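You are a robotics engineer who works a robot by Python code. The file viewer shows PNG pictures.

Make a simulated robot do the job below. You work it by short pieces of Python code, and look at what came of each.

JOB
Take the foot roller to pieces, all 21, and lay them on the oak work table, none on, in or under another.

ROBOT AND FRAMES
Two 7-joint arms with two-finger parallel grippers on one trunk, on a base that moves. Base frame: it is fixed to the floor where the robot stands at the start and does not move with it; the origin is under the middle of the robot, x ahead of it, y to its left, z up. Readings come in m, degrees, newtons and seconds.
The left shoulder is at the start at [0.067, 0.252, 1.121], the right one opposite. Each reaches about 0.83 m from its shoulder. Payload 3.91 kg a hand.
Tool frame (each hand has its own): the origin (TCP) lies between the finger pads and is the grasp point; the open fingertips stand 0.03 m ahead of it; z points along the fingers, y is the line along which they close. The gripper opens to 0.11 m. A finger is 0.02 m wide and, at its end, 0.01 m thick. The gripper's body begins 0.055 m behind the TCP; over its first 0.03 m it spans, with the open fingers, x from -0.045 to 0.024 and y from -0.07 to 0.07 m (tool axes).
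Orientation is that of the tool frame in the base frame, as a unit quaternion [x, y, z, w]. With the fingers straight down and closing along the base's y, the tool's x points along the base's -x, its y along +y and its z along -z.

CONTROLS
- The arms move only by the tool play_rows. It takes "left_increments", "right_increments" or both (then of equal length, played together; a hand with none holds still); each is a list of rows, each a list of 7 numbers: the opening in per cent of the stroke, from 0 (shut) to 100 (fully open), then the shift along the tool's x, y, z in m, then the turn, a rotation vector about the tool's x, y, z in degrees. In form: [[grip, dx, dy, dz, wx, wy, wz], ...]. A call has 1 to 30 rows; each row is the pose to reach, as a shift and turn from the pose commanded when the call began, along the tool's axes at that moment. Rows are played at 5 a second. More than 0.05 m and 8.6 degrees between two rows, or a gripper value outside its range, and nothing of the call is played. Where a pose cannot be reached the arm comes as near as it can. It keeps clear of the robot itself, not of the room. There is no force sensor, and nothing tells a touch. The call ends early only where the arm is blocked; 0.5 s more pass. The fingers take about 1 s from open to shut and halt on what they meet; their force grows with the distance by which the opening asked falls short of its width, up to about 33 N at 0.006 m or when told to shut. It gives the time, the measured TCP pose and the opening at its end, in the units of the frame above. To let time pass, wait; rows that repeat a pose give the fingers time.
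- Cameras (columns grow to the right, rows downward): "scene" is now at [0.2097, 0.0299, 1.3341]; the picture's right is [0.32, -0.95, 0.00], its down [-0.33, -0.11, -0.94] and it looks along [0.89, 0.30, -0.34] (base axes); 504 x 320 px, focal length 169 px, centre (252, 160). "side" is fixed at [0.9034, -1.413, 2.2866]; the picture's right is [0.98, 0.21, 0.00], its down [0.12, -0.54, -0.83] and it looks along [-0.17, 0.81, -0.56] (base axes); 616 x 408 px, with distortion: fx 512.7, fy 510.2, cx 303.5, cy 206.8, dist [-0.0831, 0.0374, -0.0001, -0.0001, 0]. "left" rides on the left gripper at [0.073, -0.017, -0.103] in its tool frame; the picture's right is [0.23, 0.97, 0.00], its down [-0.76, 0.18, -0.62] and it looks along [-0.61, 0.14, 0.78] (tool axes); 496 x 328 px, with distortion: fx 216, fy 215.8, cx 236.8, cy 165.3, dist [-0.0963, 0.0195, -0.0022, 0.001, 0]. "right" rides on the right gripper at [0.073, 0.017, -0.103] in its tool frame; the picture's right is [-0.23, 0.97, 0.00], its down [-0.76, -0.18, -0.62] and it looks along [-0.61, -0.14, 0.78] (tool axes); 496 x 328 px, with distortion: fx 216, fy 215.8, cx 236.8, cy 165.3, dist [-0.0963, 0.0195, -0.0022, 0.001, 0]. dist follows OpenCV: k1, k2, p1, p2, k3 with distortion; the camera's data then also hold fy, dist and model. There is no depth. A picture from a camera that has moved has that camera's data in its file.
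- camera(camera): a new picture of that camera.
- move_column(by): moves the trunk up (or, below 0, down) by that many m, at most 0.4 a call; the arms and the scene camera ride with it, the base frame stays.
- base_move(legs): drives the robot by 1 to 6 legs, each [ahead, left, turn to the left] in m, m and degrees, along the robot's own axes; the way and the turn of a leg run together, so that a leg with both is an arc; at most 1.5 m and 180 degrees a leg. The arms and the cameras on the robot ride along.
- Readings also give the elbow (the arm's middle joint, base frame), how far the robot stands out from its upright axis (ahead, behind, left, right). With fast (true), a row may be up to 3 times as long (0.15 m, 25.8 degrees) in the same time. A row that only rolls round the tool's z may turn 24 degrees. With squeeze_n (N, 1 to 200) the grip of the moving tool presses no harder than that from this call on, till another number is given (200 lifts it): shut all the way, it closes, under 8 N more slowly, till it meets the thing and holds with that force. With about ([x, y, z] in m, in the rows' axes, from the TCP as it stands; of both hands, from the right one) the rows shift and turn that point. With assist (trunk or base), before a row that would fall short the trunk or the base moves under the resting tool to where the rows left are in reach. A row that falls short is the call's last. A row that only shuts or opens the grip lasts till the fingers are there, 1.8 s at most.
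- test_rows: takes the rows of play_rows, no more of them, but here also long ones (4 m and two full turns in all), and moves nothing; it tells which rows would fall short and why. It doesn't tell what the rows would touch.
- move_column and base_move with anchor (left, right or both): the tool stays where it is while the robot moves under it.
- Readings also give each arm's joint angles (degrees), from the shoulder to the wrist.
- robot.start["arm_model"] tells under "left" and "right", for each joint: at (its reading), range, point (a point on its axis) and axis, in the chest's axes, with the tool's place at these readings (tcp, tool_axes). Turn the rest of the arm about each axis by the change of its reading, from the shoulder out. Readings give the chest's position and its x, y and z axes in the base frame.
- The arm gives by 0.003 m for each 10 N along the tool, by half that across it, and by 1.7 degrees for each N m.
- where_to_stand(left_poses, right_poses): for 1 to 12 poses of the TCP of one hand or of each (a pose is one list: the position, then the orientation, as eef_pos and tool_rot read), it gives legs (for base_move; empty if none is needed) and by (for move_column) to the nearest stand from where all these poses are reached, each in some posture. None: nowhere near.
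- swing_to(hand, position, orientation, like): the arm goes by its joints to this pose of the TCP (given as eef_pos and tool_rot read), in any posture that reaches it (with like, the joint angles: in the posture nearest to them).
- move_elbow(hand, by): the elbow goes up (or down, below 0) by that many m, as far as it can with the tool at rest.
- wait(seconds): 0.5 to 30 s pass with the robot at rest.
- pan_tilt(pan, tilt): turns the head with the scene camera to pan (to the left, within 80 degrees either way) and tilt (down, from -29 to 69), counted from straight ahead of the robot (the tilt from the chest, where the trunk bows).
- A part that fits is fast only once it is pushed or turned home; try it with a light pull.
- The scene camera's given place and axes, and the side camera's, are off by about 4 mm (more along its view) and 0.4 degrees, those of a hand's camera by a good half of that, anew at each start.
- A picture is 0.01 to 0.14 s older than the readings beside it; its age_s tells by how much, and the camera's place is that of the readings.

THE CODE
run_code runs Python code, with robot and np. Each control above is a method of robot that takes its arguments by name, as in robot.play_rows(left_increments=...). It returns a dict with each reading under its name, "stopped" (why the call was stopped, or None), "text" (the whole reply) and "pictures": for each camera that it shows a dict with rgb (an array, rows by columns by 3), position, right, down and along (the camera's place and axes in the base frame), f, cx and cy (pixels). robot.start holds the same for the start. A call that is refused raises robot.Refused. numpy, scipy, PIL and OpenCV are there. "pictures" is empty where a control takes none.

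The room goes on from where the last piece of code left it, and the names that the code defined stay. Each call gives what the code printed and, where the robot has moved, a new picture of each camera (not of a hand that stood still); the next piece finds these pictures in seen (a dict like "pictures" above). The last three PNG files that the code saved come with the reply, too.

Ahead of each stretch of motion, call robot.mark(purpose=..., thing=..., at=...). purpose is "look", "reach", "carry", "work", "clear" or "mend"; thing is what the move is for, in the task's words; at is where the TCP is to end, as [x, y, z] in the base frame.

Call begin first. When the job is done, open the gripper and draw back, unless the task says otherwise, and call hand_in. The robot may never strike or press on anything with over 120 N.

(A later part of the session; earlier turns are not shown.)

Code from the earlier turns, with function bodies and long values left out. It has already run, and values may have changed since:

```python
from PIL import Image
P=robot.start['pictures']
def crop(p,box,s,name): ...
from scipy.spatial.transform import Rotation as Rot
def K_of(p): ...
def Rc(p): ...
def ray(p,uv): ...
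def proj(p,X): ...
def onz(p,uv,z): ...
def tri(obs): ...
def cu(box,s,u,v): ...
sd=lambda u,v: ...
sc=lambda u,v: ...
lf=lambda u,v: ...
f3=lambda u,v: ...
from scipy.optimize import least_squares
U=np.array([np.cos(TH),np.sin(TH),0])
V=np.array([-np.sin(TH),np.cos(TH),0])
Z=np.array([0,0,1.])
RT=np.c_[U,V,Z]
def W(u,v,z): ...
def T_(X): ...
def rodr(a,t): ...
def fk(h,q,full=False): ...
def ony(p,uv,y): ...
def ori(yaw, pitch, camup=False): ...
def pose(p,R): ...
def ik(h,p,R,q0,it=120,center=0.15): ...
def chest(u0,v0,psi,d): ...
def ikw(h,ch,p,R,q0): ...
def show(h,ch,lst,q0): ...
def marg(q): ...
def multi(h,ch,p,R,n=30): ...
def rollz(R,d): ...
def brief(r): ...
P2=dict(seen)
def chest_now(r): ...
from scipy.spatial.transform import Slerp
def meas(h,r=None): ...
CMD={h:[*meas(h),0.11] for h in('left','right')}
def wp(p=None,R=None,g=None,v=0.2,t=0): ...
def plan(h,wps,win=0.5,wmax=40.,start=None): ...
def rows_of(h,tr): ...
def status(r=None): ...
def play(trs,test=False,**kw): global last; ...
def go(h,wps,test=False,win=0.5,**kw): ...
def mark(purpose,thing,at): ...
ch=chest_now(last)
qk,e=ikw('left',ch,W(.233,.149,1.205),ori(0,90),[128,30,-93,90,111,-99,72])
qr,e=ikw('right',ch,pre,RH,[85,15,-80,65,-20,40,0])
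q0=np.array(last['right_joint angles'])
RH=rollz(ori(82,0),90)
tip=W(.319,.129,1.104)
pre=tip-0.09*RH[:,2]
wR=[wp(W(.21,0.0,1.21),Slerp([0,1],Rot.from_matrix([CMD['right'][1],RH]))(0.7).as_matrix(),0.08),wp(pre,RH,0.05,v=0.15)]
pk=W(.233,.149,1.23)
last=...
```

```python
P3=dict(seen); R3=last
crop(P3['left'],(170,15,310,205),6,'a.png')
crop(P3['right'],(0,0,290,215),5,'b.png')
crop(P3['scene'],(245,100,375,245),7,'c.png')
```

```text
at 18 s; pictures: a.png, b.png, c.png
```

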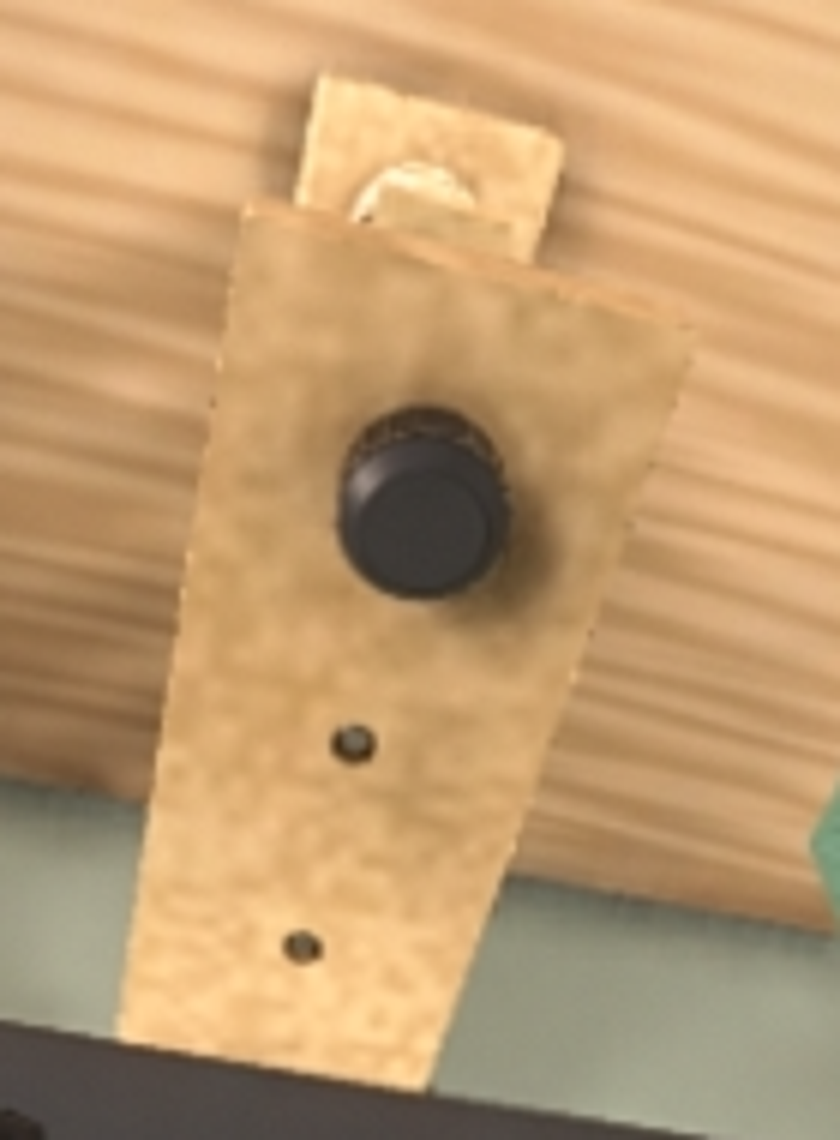

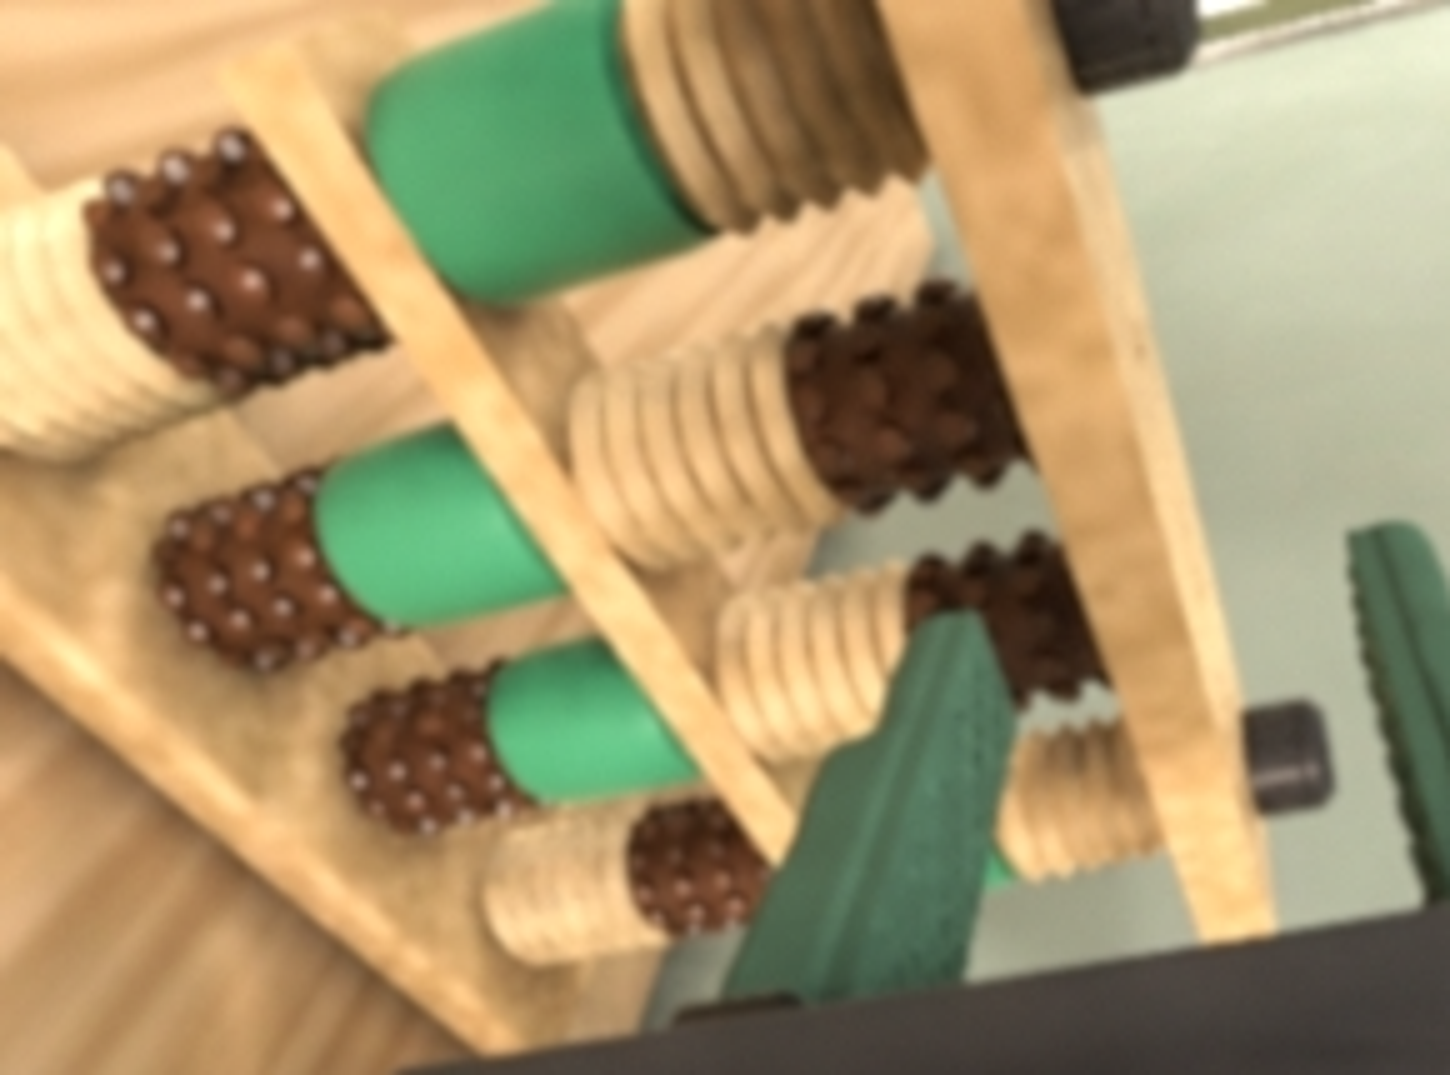

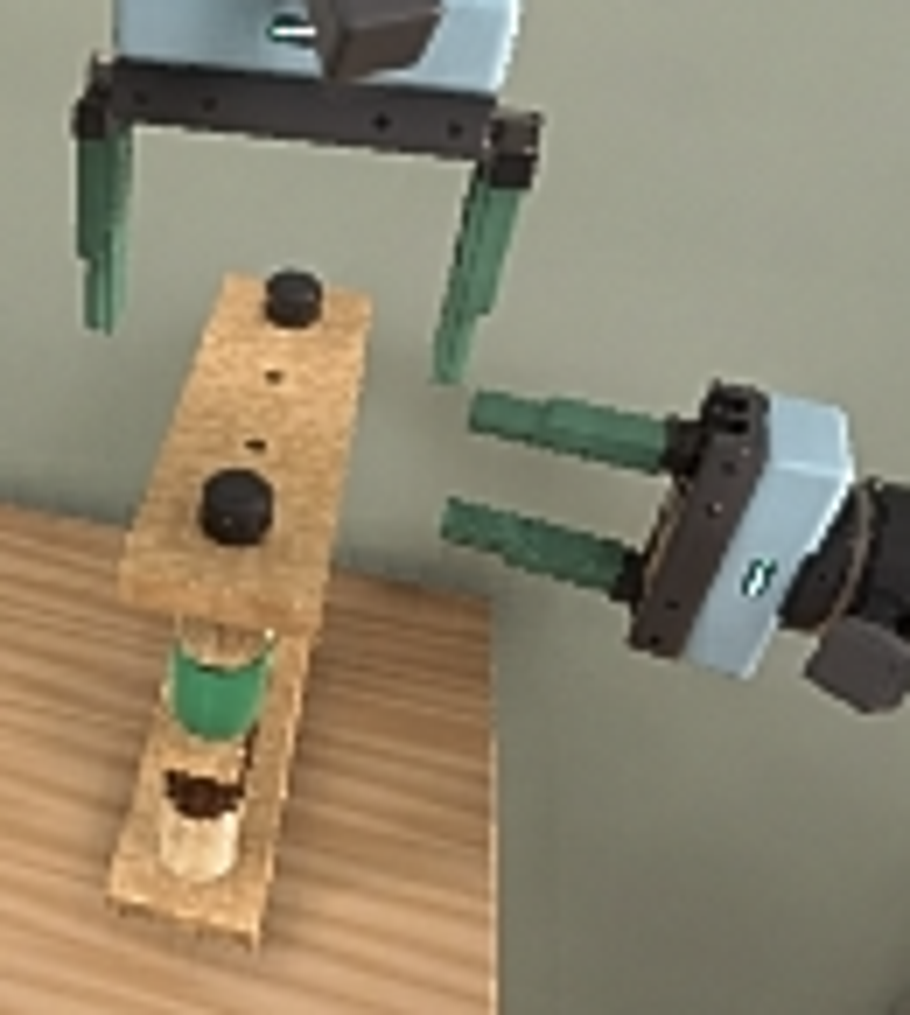

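```python
OBS=[]  # (camera, picture, point name, pixel, sigma)
def add(cam,pic,org,s,d,sig=0.5):
    for k,uv in d.items(): OBS.append((cam,pic,k,np.array(cu(org,s,*uv)),sig))
add('left',P3['left'],(170,15),6,dict(K1=(421,527),H2=(353,744),H3=(302,946),BNR=(321,72),BNL=(563,137),TNR=(243,217),TNL=(693,337)))
add('left',P2['left'],(55,15),8,dict(K1=(236,379),H2=(349,577),H3=(414,770),TNR=(82,205),BNR=(490,97),BNL=(700,90)))
add('left',P['left'],(70,50),6,dict(H3=(432,680),TNR=(110,302),BNR=(390,103),BNL=(553,66),BFL=(720,545)))
add('right',P2['right'],(250,40),7,dict(K1=(405,470),H2=(441,617),H3=(477,762),K2=(522,917),BNR=(122,175),BNL=(322,90)),0.7)
add('right',P3['right'],(0,0),5,dict(K2=(1327,752)),0.7)
add('scene',P2['scene'],(245,125),8,dict(K1=(271,366),K2=(337,127),H2=(291,309),H3=(313,232),TNL=(138,445),TNR=(372,487),TFL=(258,115),TFR=(427,138),BNL=(121,812),BNR=(297,862)))
add('scene',P['scene'],(180,140),6,dict(K1=(213,261),K2=(252,120),H2=(231,243),H3=(243,193),TNR=(306,358),TNL=(103,355),TFR=(325,131),TFL=(193,132),BNR=(326,752),BNL=(162,762),BFR=(336,428)))
add('side',P['side'],(270,190),9,dict(K1=(266,200),K2=(642,162),H2=(393,221),H3=(517,208),TNR=(200,297),TFR=(746,236),TFL=(700,143),BNR=(208,678),BFR=(713,618)))
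names=['uc','vc','phi','p','L','wl','wr','zt','zk','zb']
x0=np.array([.319,.149,0,.057,.12,.04,.04,1.114,1.134,.893])
def mpt(m,a,b,z):
    c,s=np.cos(m['phi']),np.sin(m['phi']); return W(m['uc']+c*a-s*b,m['vc']+s*a+c*b,z)
def mp(m,k):
    if k[0]=='H': return mpt(m,(int(k[1])-2.5)*m['p'],0,m['zt'])
    if k[0]=='K': return mpt(m,(int(k[1])-1.5)*3*m['p'],0,m['zk'])
    return mpt(m,m['L']*(1 if k[1]=='F' else -1),m['wl'] if k[2]=='L' else -m['wr'],m['zt'] if k[0]=='T' else m['zb'])
cams=['left','right','scene','side']
def fix(pic,c):
    R=Rc(pic); q=dict(pic); q['position']=pic['position']+R.T@c[:3]; R2=Rot.from_rotvec(c[3:]).as_matrix()@R
    q['right'],q['down'],q['along']=R2; return q
def ba(OBS):
    pics=[]
    for o in OBS:
        if o[0]!='side' and not any(o[1] is p for p in pics): pics.append(o[1])
    def res(x):
        m=dict(zip(names,x[:10])); C=x[10:34].reshape(4,6); D=x[34:].reshape(-1,6); out=[]
        for cam,pic,k,uv,s in OBS:
            c=C[cams.index(cam)].copy()
            for i,p in enumerate(pics):
                if p is pic: c=c+D[i]
            out+=list((proj(fix(pic,c),mp(m,k))[0]-uv)/s)
        for i in range(4):
            k=0.55 if i<2 else 1
            out+=list(C[i,:3]/(0.003*k))+list(C[i,3:]/np.radians(0.35*k))
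        out+=list((D[:,:3]/0.0007).ravel())+list((D[:,3:]/np.radians(0.1)).ravel())
        return np.array(out)
    s=least_squares(res,np.r_[x0,np.zeros(24+6*len(pics))],x_scale=0.001,loss='soft_l1',f_scale=2)
    sd_=np.sqrt(np.diag(np.linalg.inv(s.jac.T@s.jac)))
    return dict(zip(names,s.x[:10])),dict(zip(cams,s.x[10:34].reshape(4,6))),s,sd_
M,CAL,s,sd_=ba(OBS)
print({k:round(v,4) for k,v in M.items()},sd_[:10]); print(CAL)
print([(o[0],o[2],s.fun[2*i:2*i+2].round(1).tolist()) for i,o in enumerate(OBS) if abs(s.fun[2*i:2*i+2]).max()>1.5])
from PIL import ImageDraw
def circ(c,r,n=32): return [c+r*(np.cos(t)*U+np.sin(t)*V) for t in np.linspace(0,2*np.pi,n+1)]
def rect(m,L,wl,wr,z): return [mpt(m,a,b,z) for a,b in [(-L,wl),(L,wl),(L,-wr),(-L,-wr),(-L,wl)]]
def dens(l,n=6): return np.concatenate([np.linspace(a,b,n) for a,b in zip(l[:-1],l[1:])])
def overlay(cam,pic,box,s,lines,name):
    q=fix(pic,CAL[cam]); im=Image.fromarray(pic['rgb']).crop(box); im=im.resize((im.width*s,im.height*s),Image.BICUBIC); d=ImageDraw.Draw(im)
    for l in lines:
        l=dens(l); ok=((l-q['position'])@q['along'])>0.02
        if ok.sum()<2: continue
        uv=(proj(q,l[ok])+.5-np.array(box[:2]))*s-.5; d.line([tuple(x) for x in uv],fill=(255,0,255),width=1)
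    im.save(name); return im
def rod(m,i,z): return mpt(m,(i-2.5)*m['p'],0,z)
lines=[rect(M,M['L'],M['wl'],M['wr'],z) for z in (M['zt'],M['zt']-.018,M['zb'],M['zb']-.018)]+[circ(rod(M,i,z),.0135) for i in (1,4) for z in (M['zt'],M['zk'])]+[[rod(M,i,M['zb']),rod(M,i,M['zt'])] for i in (1,2,3,4)]
overlay('left',P3['left'],(170,15,310,205),6,lines,'a.png');overlay('right',P3['right'],(0,0,290,215),5,lines,'b.png');overlay('side',P['side'],(270,190,380,290),9,lines,'c.png');
```

```text
{'uc': np.float64(0.3281), 'vc': np.float64(0.1533), 'phi': np.float64(-0.0066), 'p': np.float64(0.0573), 'L': np.float64(0.1229), 'wl': np.float64(0.0388), 'wr': np.float64(0.0393), 'zt': np.float64(1.1027), 'zk': np.float64(1.1222), 'zb': np.float64(0.8782)} [0.0016 0.0013 0.0036 0.0004 0.0005 0.0005 0.0005 0.0014 0.0013 0.0021]
{'left': array([-0.0017, -0.0013, -0.0013,  0.0054,  0.0031,  0.0015]), 'right': array([ 0.0005,  0.002 , -0.0004,  0.0027, -0.0017, -0.0018]), 'scene': array([-0.0028,  0.0038,  0.0002,  0.0077, -0.0017, -0.0027]), 'side': array([ 0.0004,  0.    , -0.0003,  0.0034, -0.0033,  0.0009])}
[('right', 'K1', [1.8, 1.6]), ('scene', 'K1', [0.5, -1.7]), ('scene', 'TNR', [-1.4, 1.7]), ('scene', 'TNR', [-0.9, -3.3])]
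at 18 s; pictures: a.png, b.png, c.png
```

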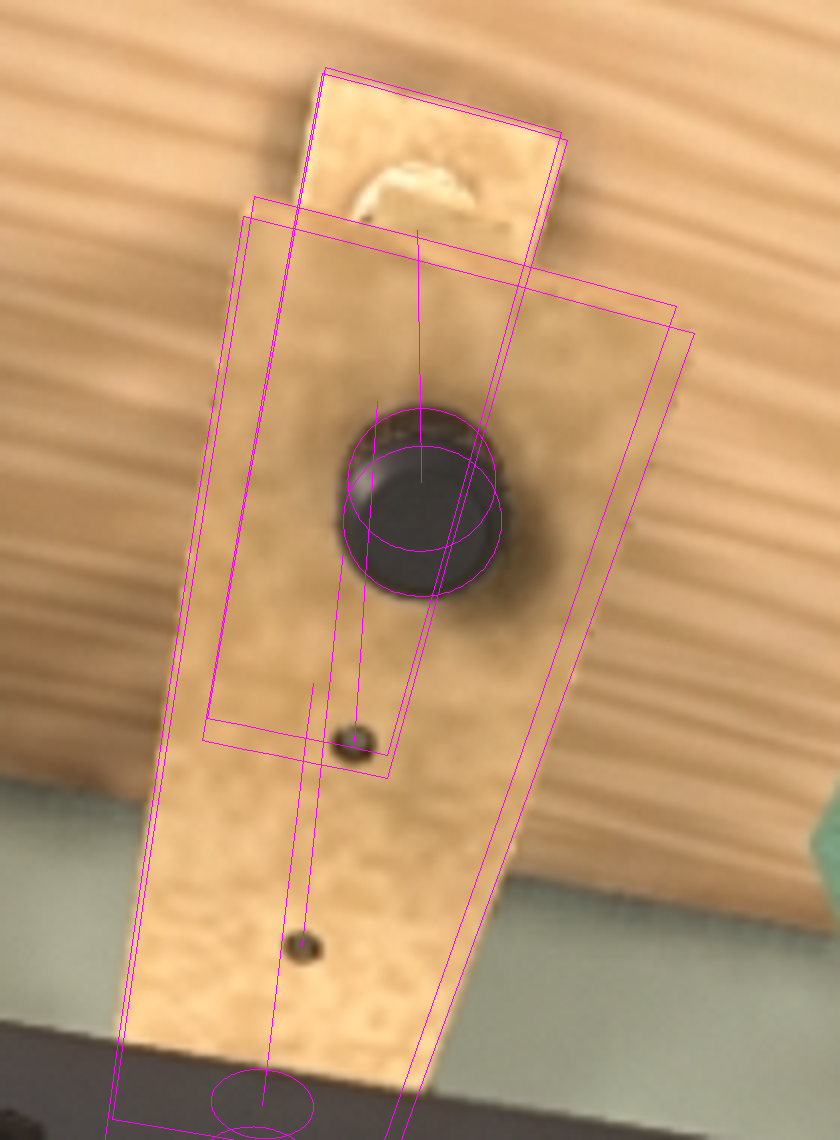

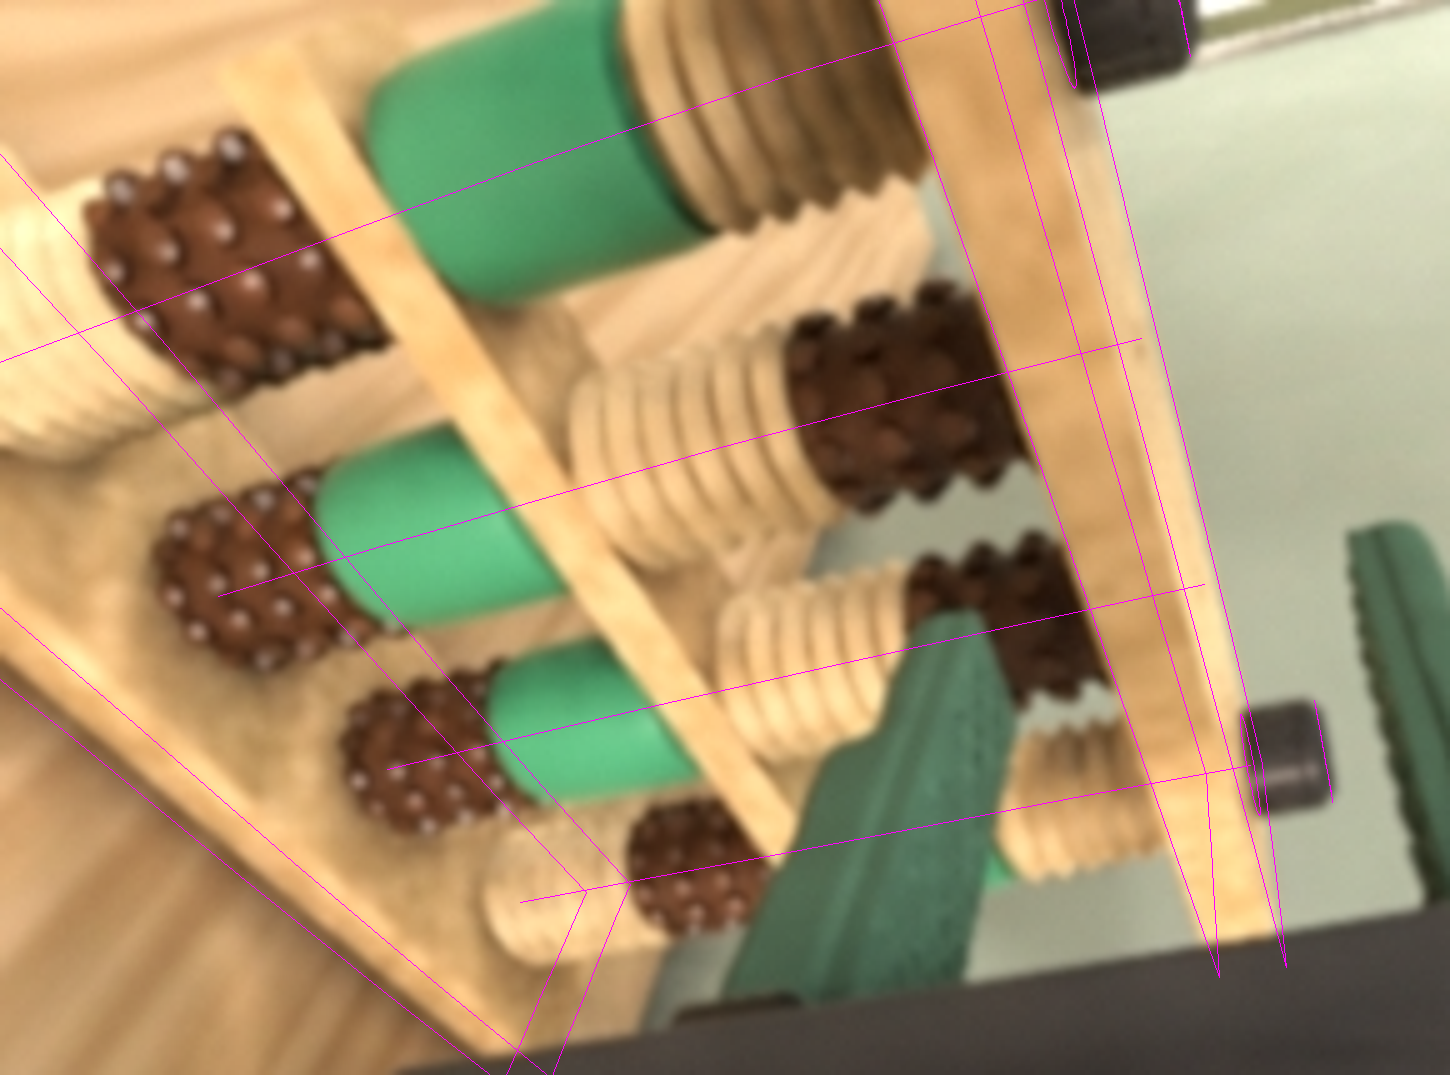

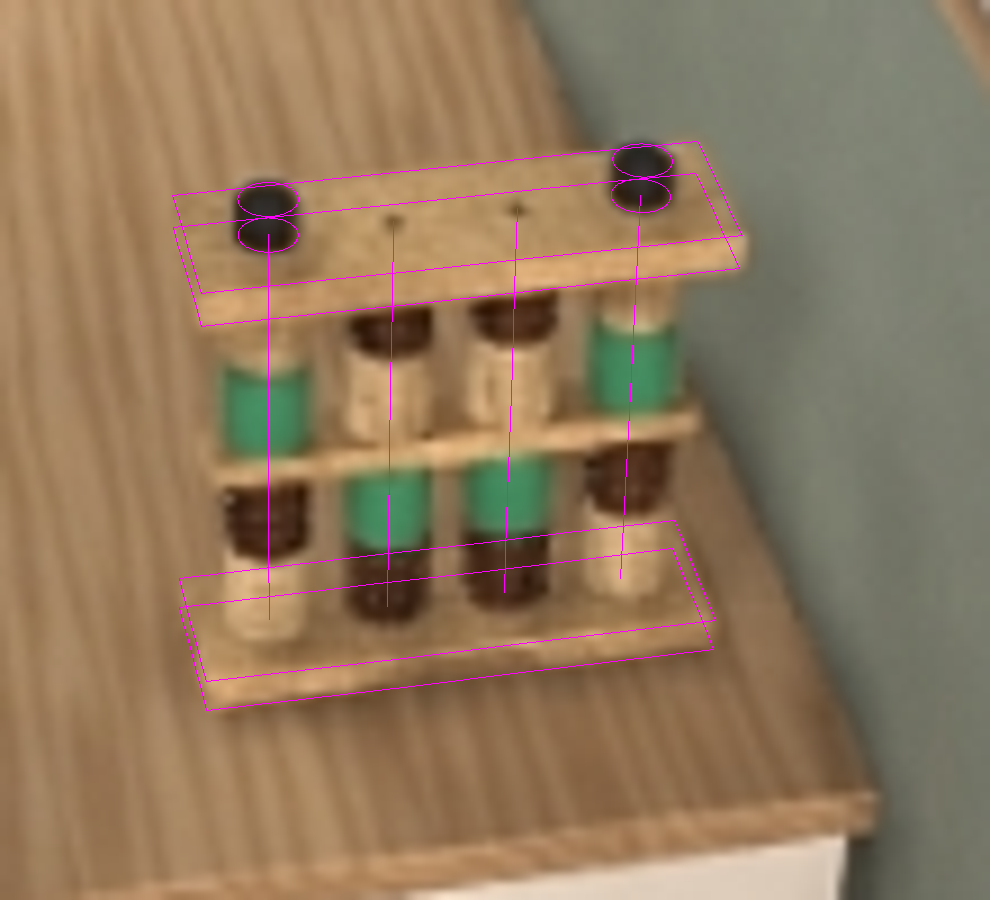

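```python
def fingers(h,r,z0=-0.03,pR=None,g=None):
    p,R=pR or meas(h,r); w=(g if g is not None else r[h+'_opening'])/2; out=[]
    for sg in(1,-1):
        f=lambda x,y,z:p+R@np.array([x,sg*y,z])
        out.append([f(-.01,w,z0),f(-.01,w,.03),f(.01,w,.03),f(.01,w,z0)])
        out.append([f(-.01,w,.03),f(-.01,w+.01,.03),f(.01,w+.01,.03),f(.01,w,.03)])
        out.append([f(.01,w+.01,.03),f(.01,w+.01,0.0)])
    return out
fl=fingers('left',R3)+fingers('right',R3)
overlay('left',P3['left'],(60,70,390,230),5,fl,'a.png');overlay('right',P3['right'],(130,85,340,215),7,fl,'b.png');overlay('scene',P3['scene'],(245,100,375,205),10,fl,'c.png');
```

```text
at 18 s; pictures: a.png, b.png, c.png
```

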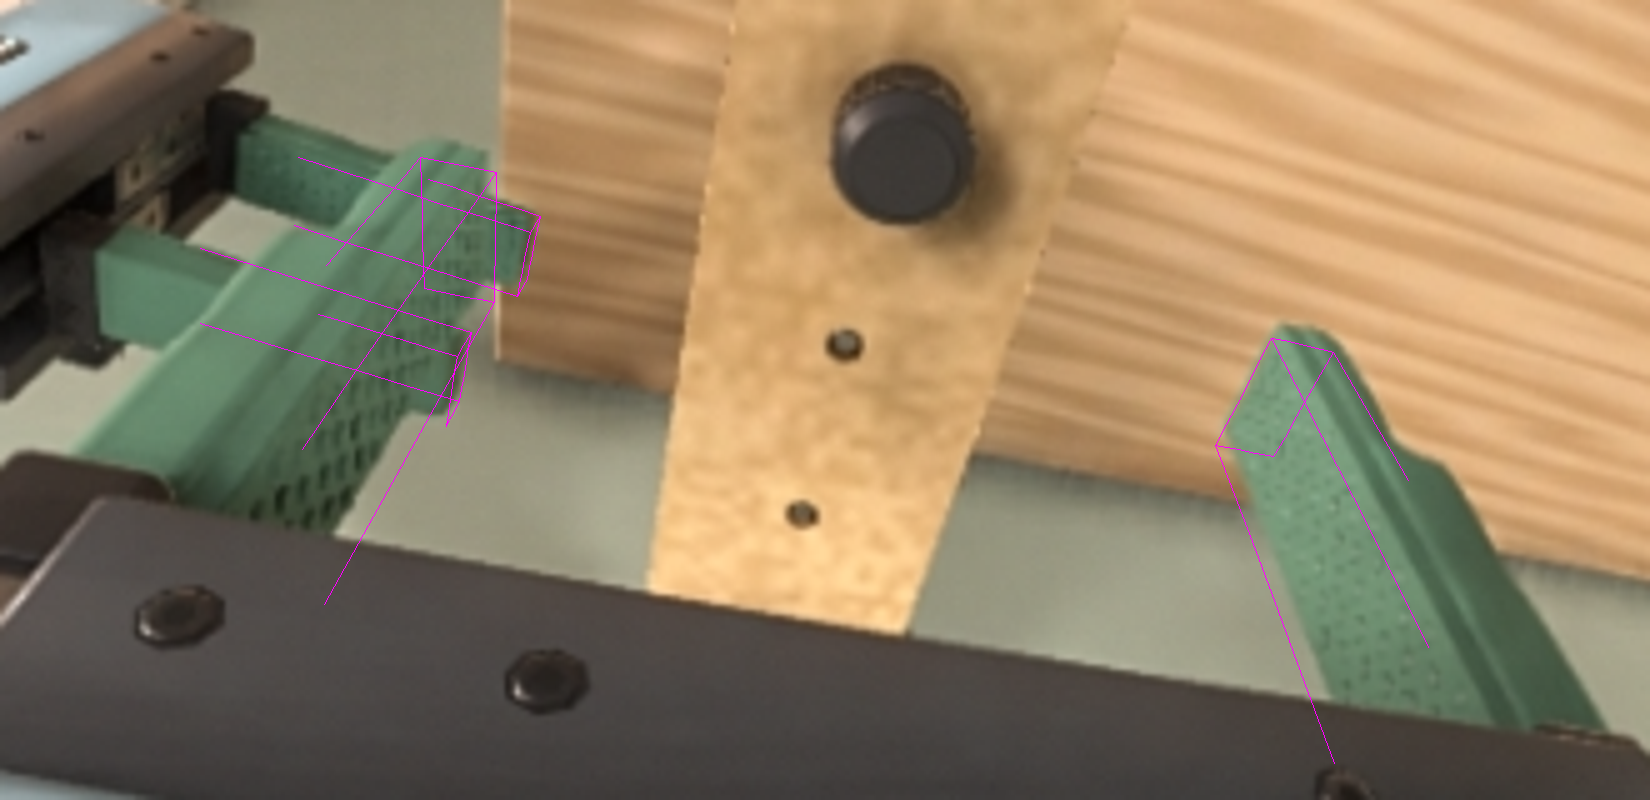

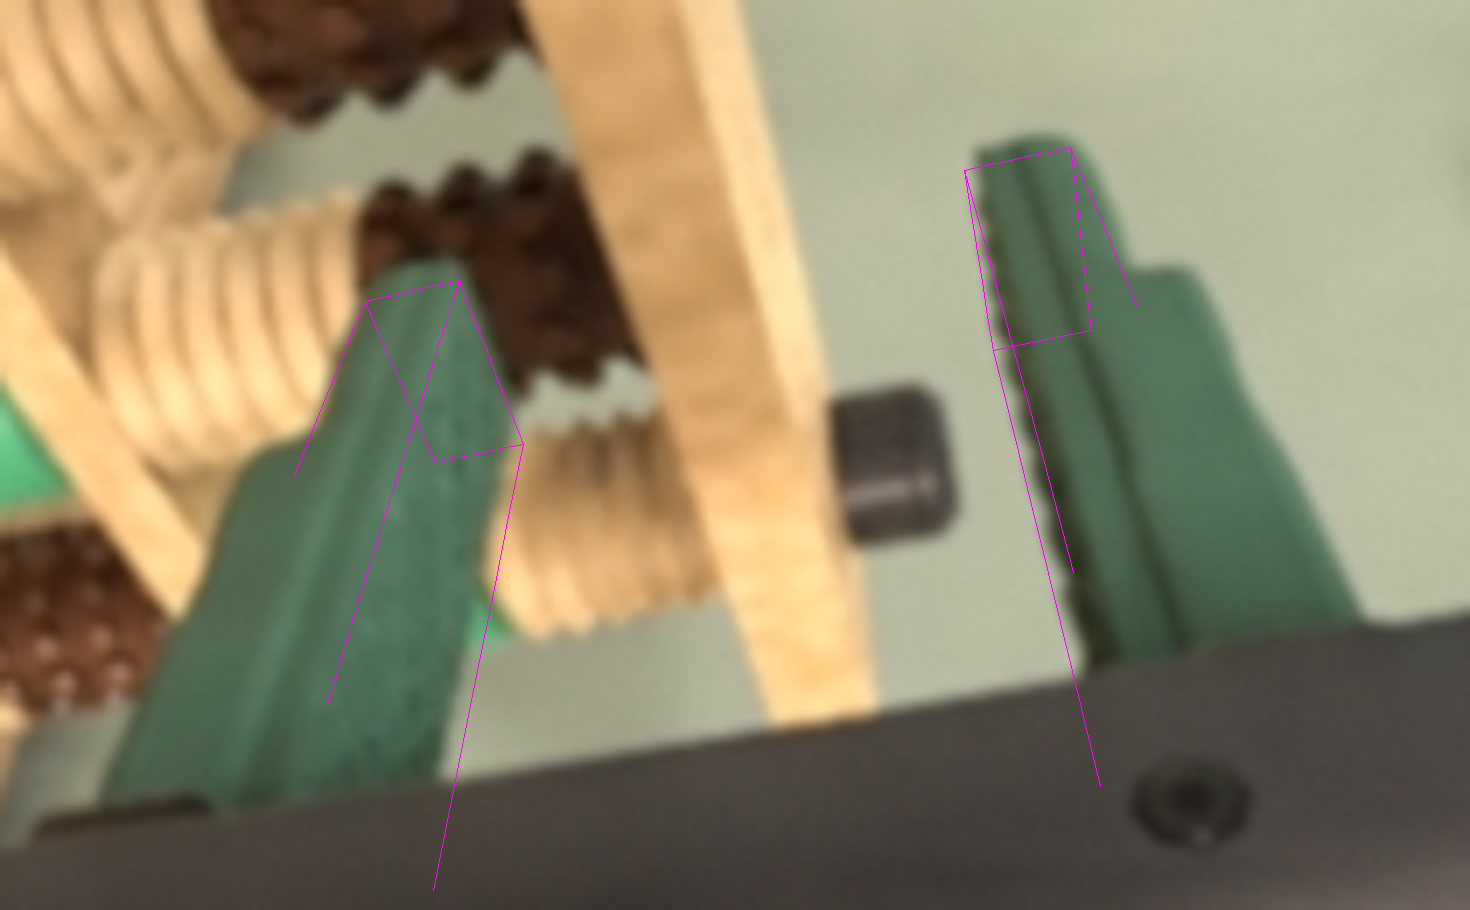

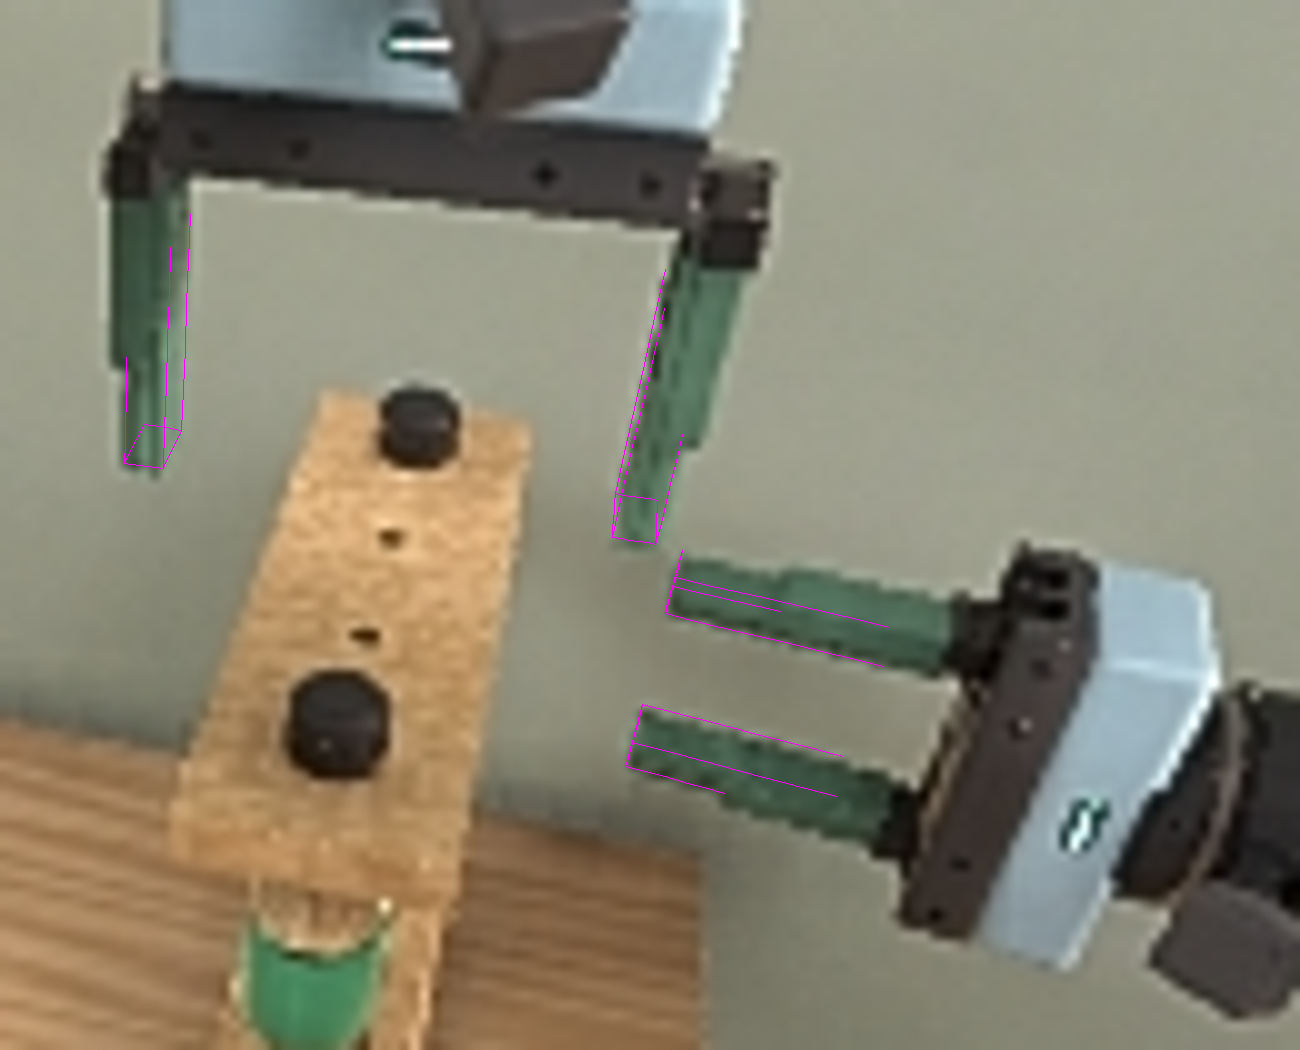

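```python
CMD['right'][0]=meas('right')[0]
tip=mpt(M,0,-.018,M['zt']-.009); pr=tip-0.03*RH[:,2]
k1=rod(M,1,M['zt']+.0355)
mark('reach','near knob, with the top plate steadied',k1)
trR=plan('right',[wp(pr-0.035*RH[:,2],v=.08),wp(pr,g=0.04,v=.06)])
trL=plan('left',[wp(k1+.035*Z,g=0.06,v=.08),wp(k1,g=0.05,v=.06)])
play({'left':trL,'right':trR}); status()
fl=fingers('left',last)+fingers('right',last)
```

```text
left T [0.2418 0.1544 1.1373] dev mm [-0.3  0.5 -0.9] deg [-0.2 -0.2  0.1] open 0.0505 q [121  32 -97  95 104 -91  73] elbow [0.13 0.44 1.31]
right T [0.3249 0.106  1.0941] dev mm [1.  0.5 0.4] deg [-0.1  0.2  0.2] open 0.0403 q [  74    1  -50   51  -51   58 -173] elbow [ 0.01 -0.19  1.08]
clock 20.8 stopped None chest z 1.2364
at 21 s; pictures: scene, right, left, side
```

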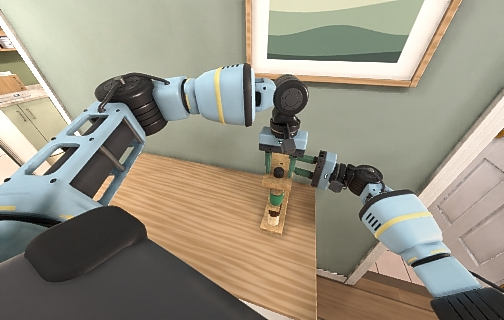

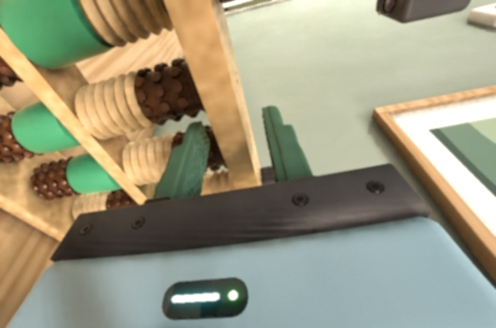

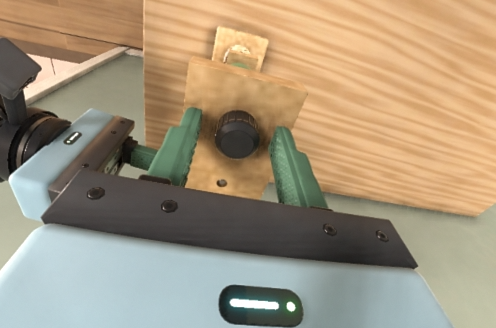

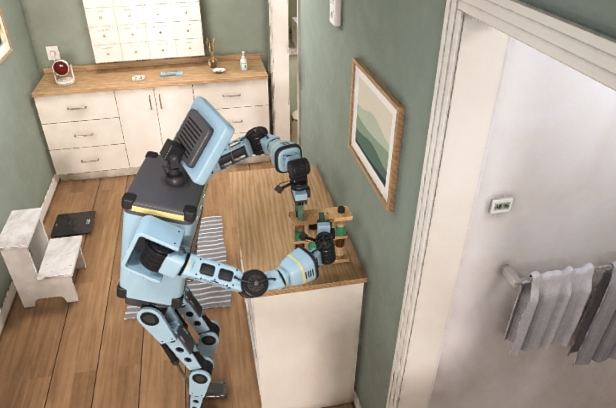

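```python
P4=dict(seen); R4=last
lines=[rect(M,M['L'],M['wl'],M['wr'],z) for z in (M['zt'],M['zt']-.018,M['zb'])]+[circ(rod(M,i,z),.0145) for i in (1,4) for z in (M['zt'],M['zk'])]+[[rod(M,i,M['zb']),rod(M,i,M['zt'])] for i in (1,2,3,4)]
overlay('left',P4['left'],(160,15,330,205),6,lines+fl,'a.png');overlay('right',P4['right'],(100,0,340,215),5,lines+fl,'b.png');crop(P4['left'],(200,95,280,175),12,'c.png')
```

```text
at 21 s; pictures: a.png, b.png, c.png
```

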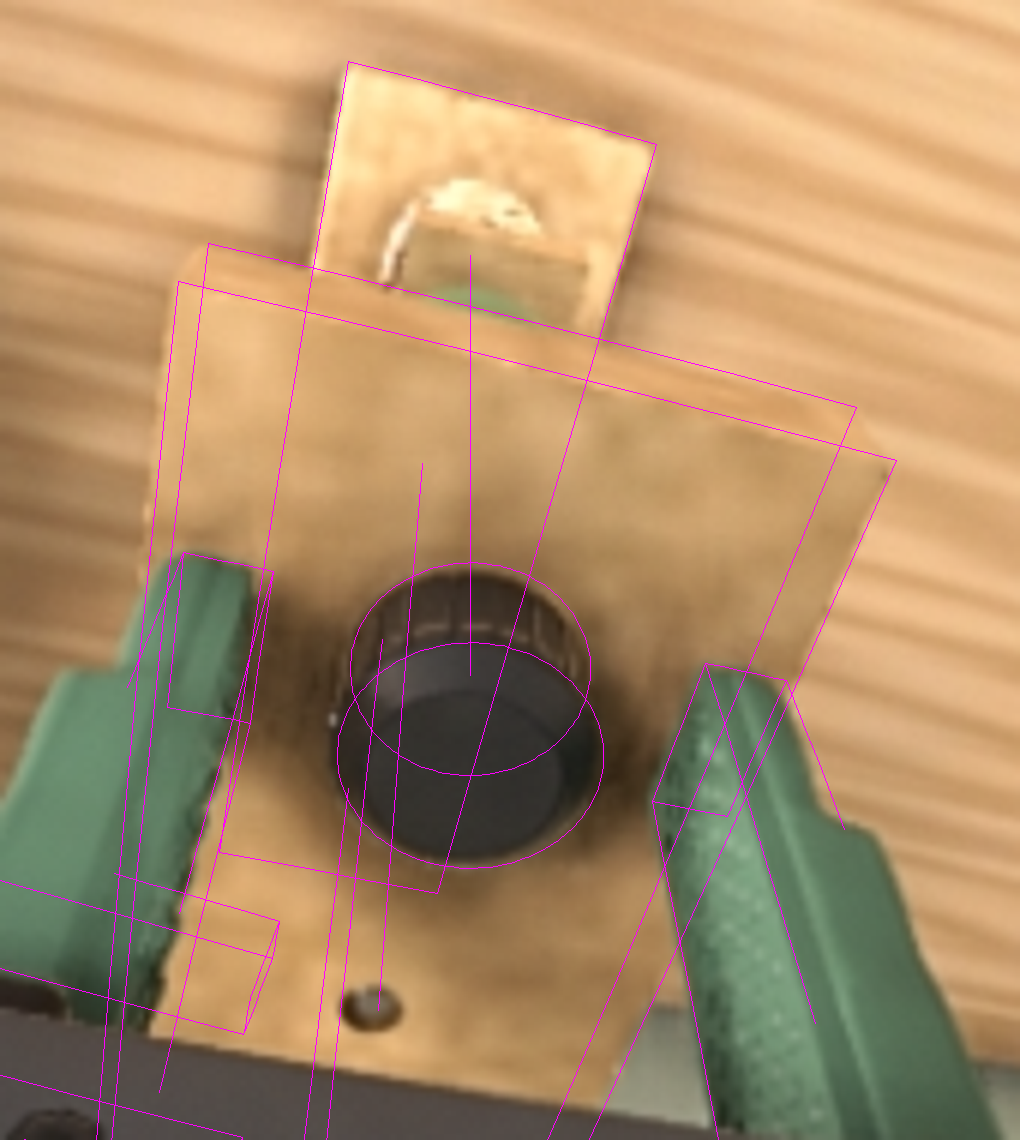

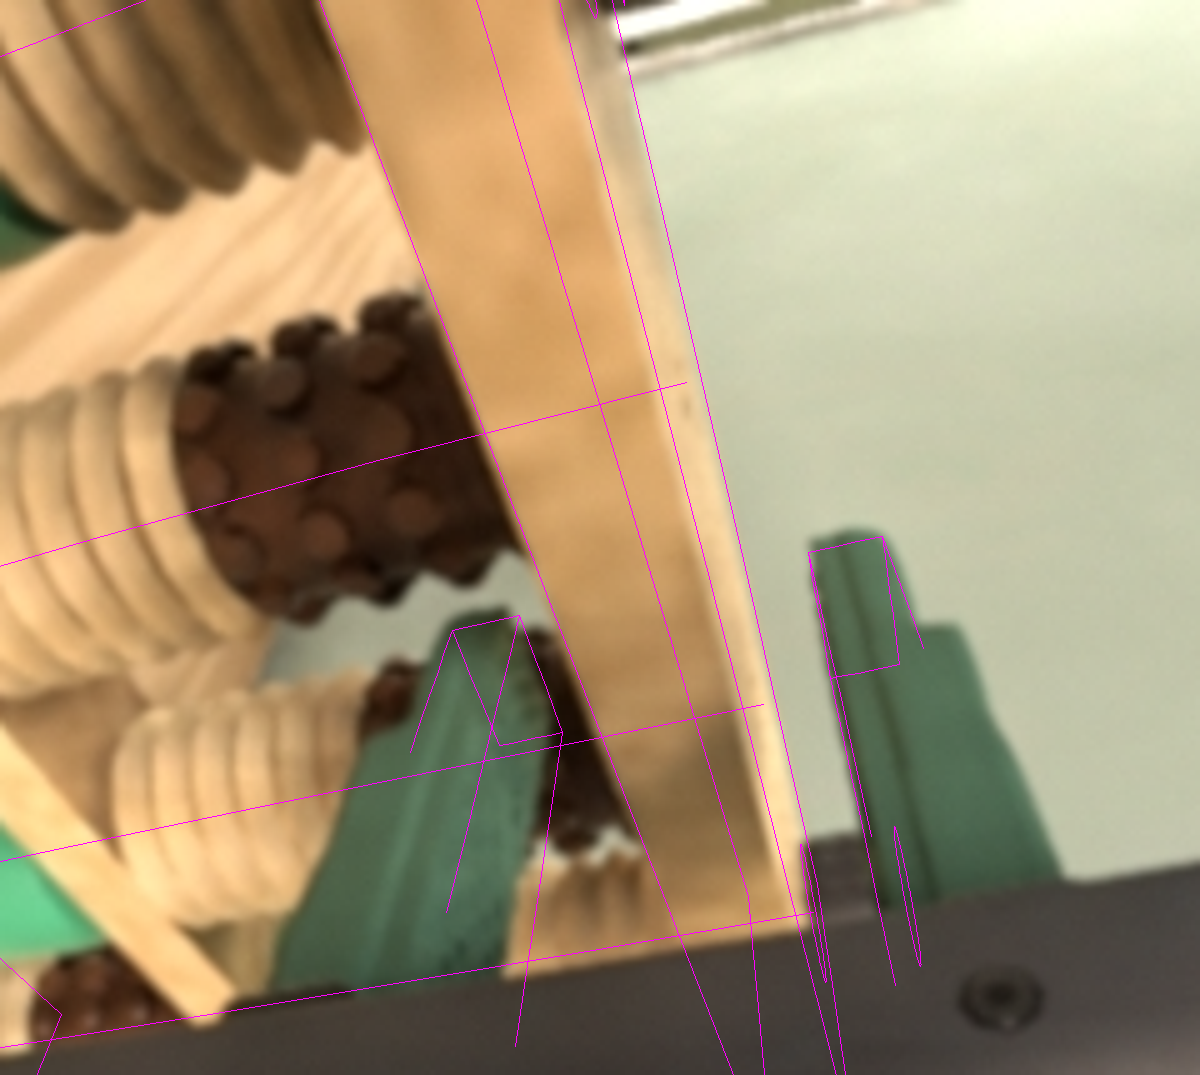

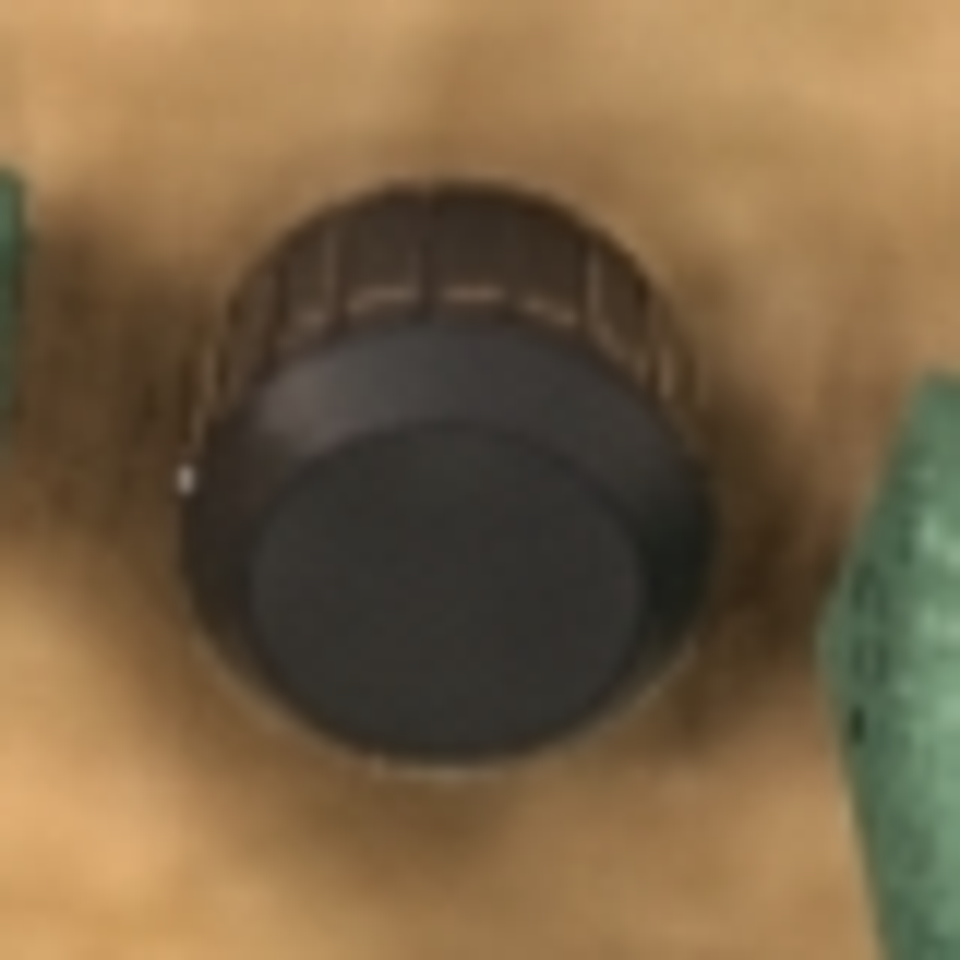

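```python
def hold(h,g,n=1): return [(CMD[h][0],CMD[h][1],g)]*n
mark('work','near knob',k1+0.005*Z)
play({'left':hold('left',0),'right':hold('right',0)}); status(); Rg=last
go('left',[wp(k1+0.005*Z,t=0.4)],win=0.2); status()
```

```text
left T [0.2419 0.1546 1.1373] dev mm [-0.2  0.8 -0.9] deg [-0.  -0.1  0.1] open 0.0291 q [121  32 -97  95 104 -91  73] elbow [0.13 0.44 1.31]
right T [0.3248 0.1062 1.0937] dev mm [ 1.   0.6 -0. ] deg [-0.1  0.1  0.1] open 0.0175 q [  74    1  -51   51  -51   58 -173] elbow [ 0.01 -0.19  1.08]
clock 21.6 stopped None chest z 1.2364
left T [0.2423 0.1543 1.1383] dev mm [ 0.2  0.4 -4.9] deg [-0.2  0.2  0.2] open 0.0291 q [121  32 -97  95 104 -91  73] elbow [0.13 0.44 1.31]
right T [0.3253 0.1062 1.0937] dev mm [ 1.4  0.6 -0. ] deg [-0.2  0.4  0.2] open 0.0176 q [  74    1  -51   51  -51   58 -172] elbow [ 0.01 -0.19  1.08]
clock 22.4 stopped None chest z 1.2371
at 22 s; pictures: scene, right, left, side
```

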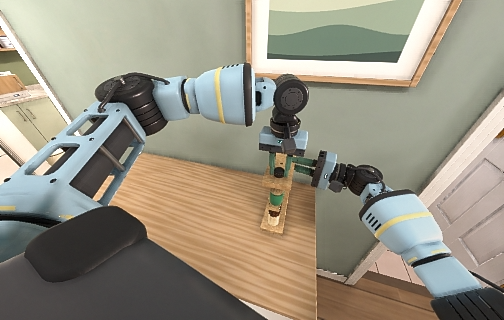

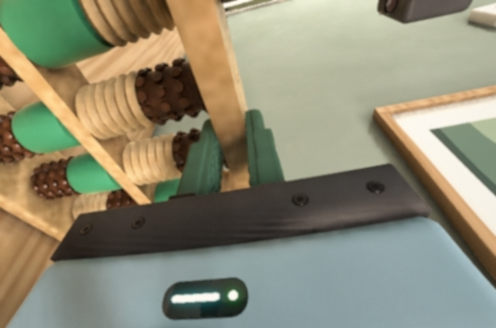

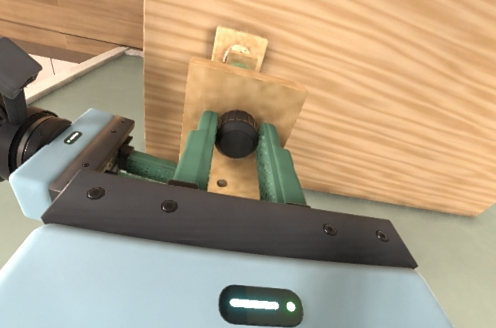

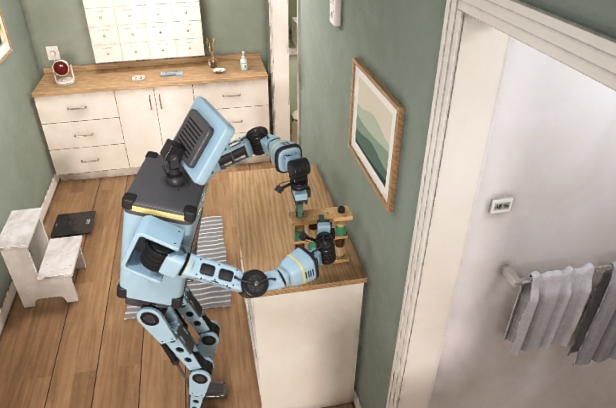

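```python
P5=dict(seen)
def yawR(R,d): return Rot.from_euler('z',d,degrees=True).as_matrix()@R
go('left',[wp(k1+0.002*Z,yawR(ori(0,90),25))],win=0.3); status()
c=robot.camera(camera='left')['pictures']['left']
a=Image.fromarray(P5['left']['rgb']).crop((200,95,280,175)).resize((720,720),Image.BICUBIC); b=Image.fromarray(c['rgb']).crop((200,95,280,175)).resize((720,720),Image.BICUBIC)
Image.fromarray(np.hstack([np.array(a),np.array(b)])).point(lambda x:255*(x/255)**0.6).save('a.png')
```

```text
left T [0.2415 0.1532 1.1386] dev mm [-0.6 -0.7 -1.6] deg [-0.1  0.1  0. ] open 0.0291 q [122  32 -99  95 105 -90  98] elbow [0.13 0.44 1.32]
right T [0.3244 0.1066 1.0933] dev mm [ 0.6  1.  -0.4] deg [-0.  -0.2  0.2] open 0.0176 q [  74    1  -50   50  -51   58 -173] elbow [ 0.01 -0.19  1.08]
clock 23.8 stopped None chest z 1.239
at 24 s; pictures: scene, left, side, a.png
```

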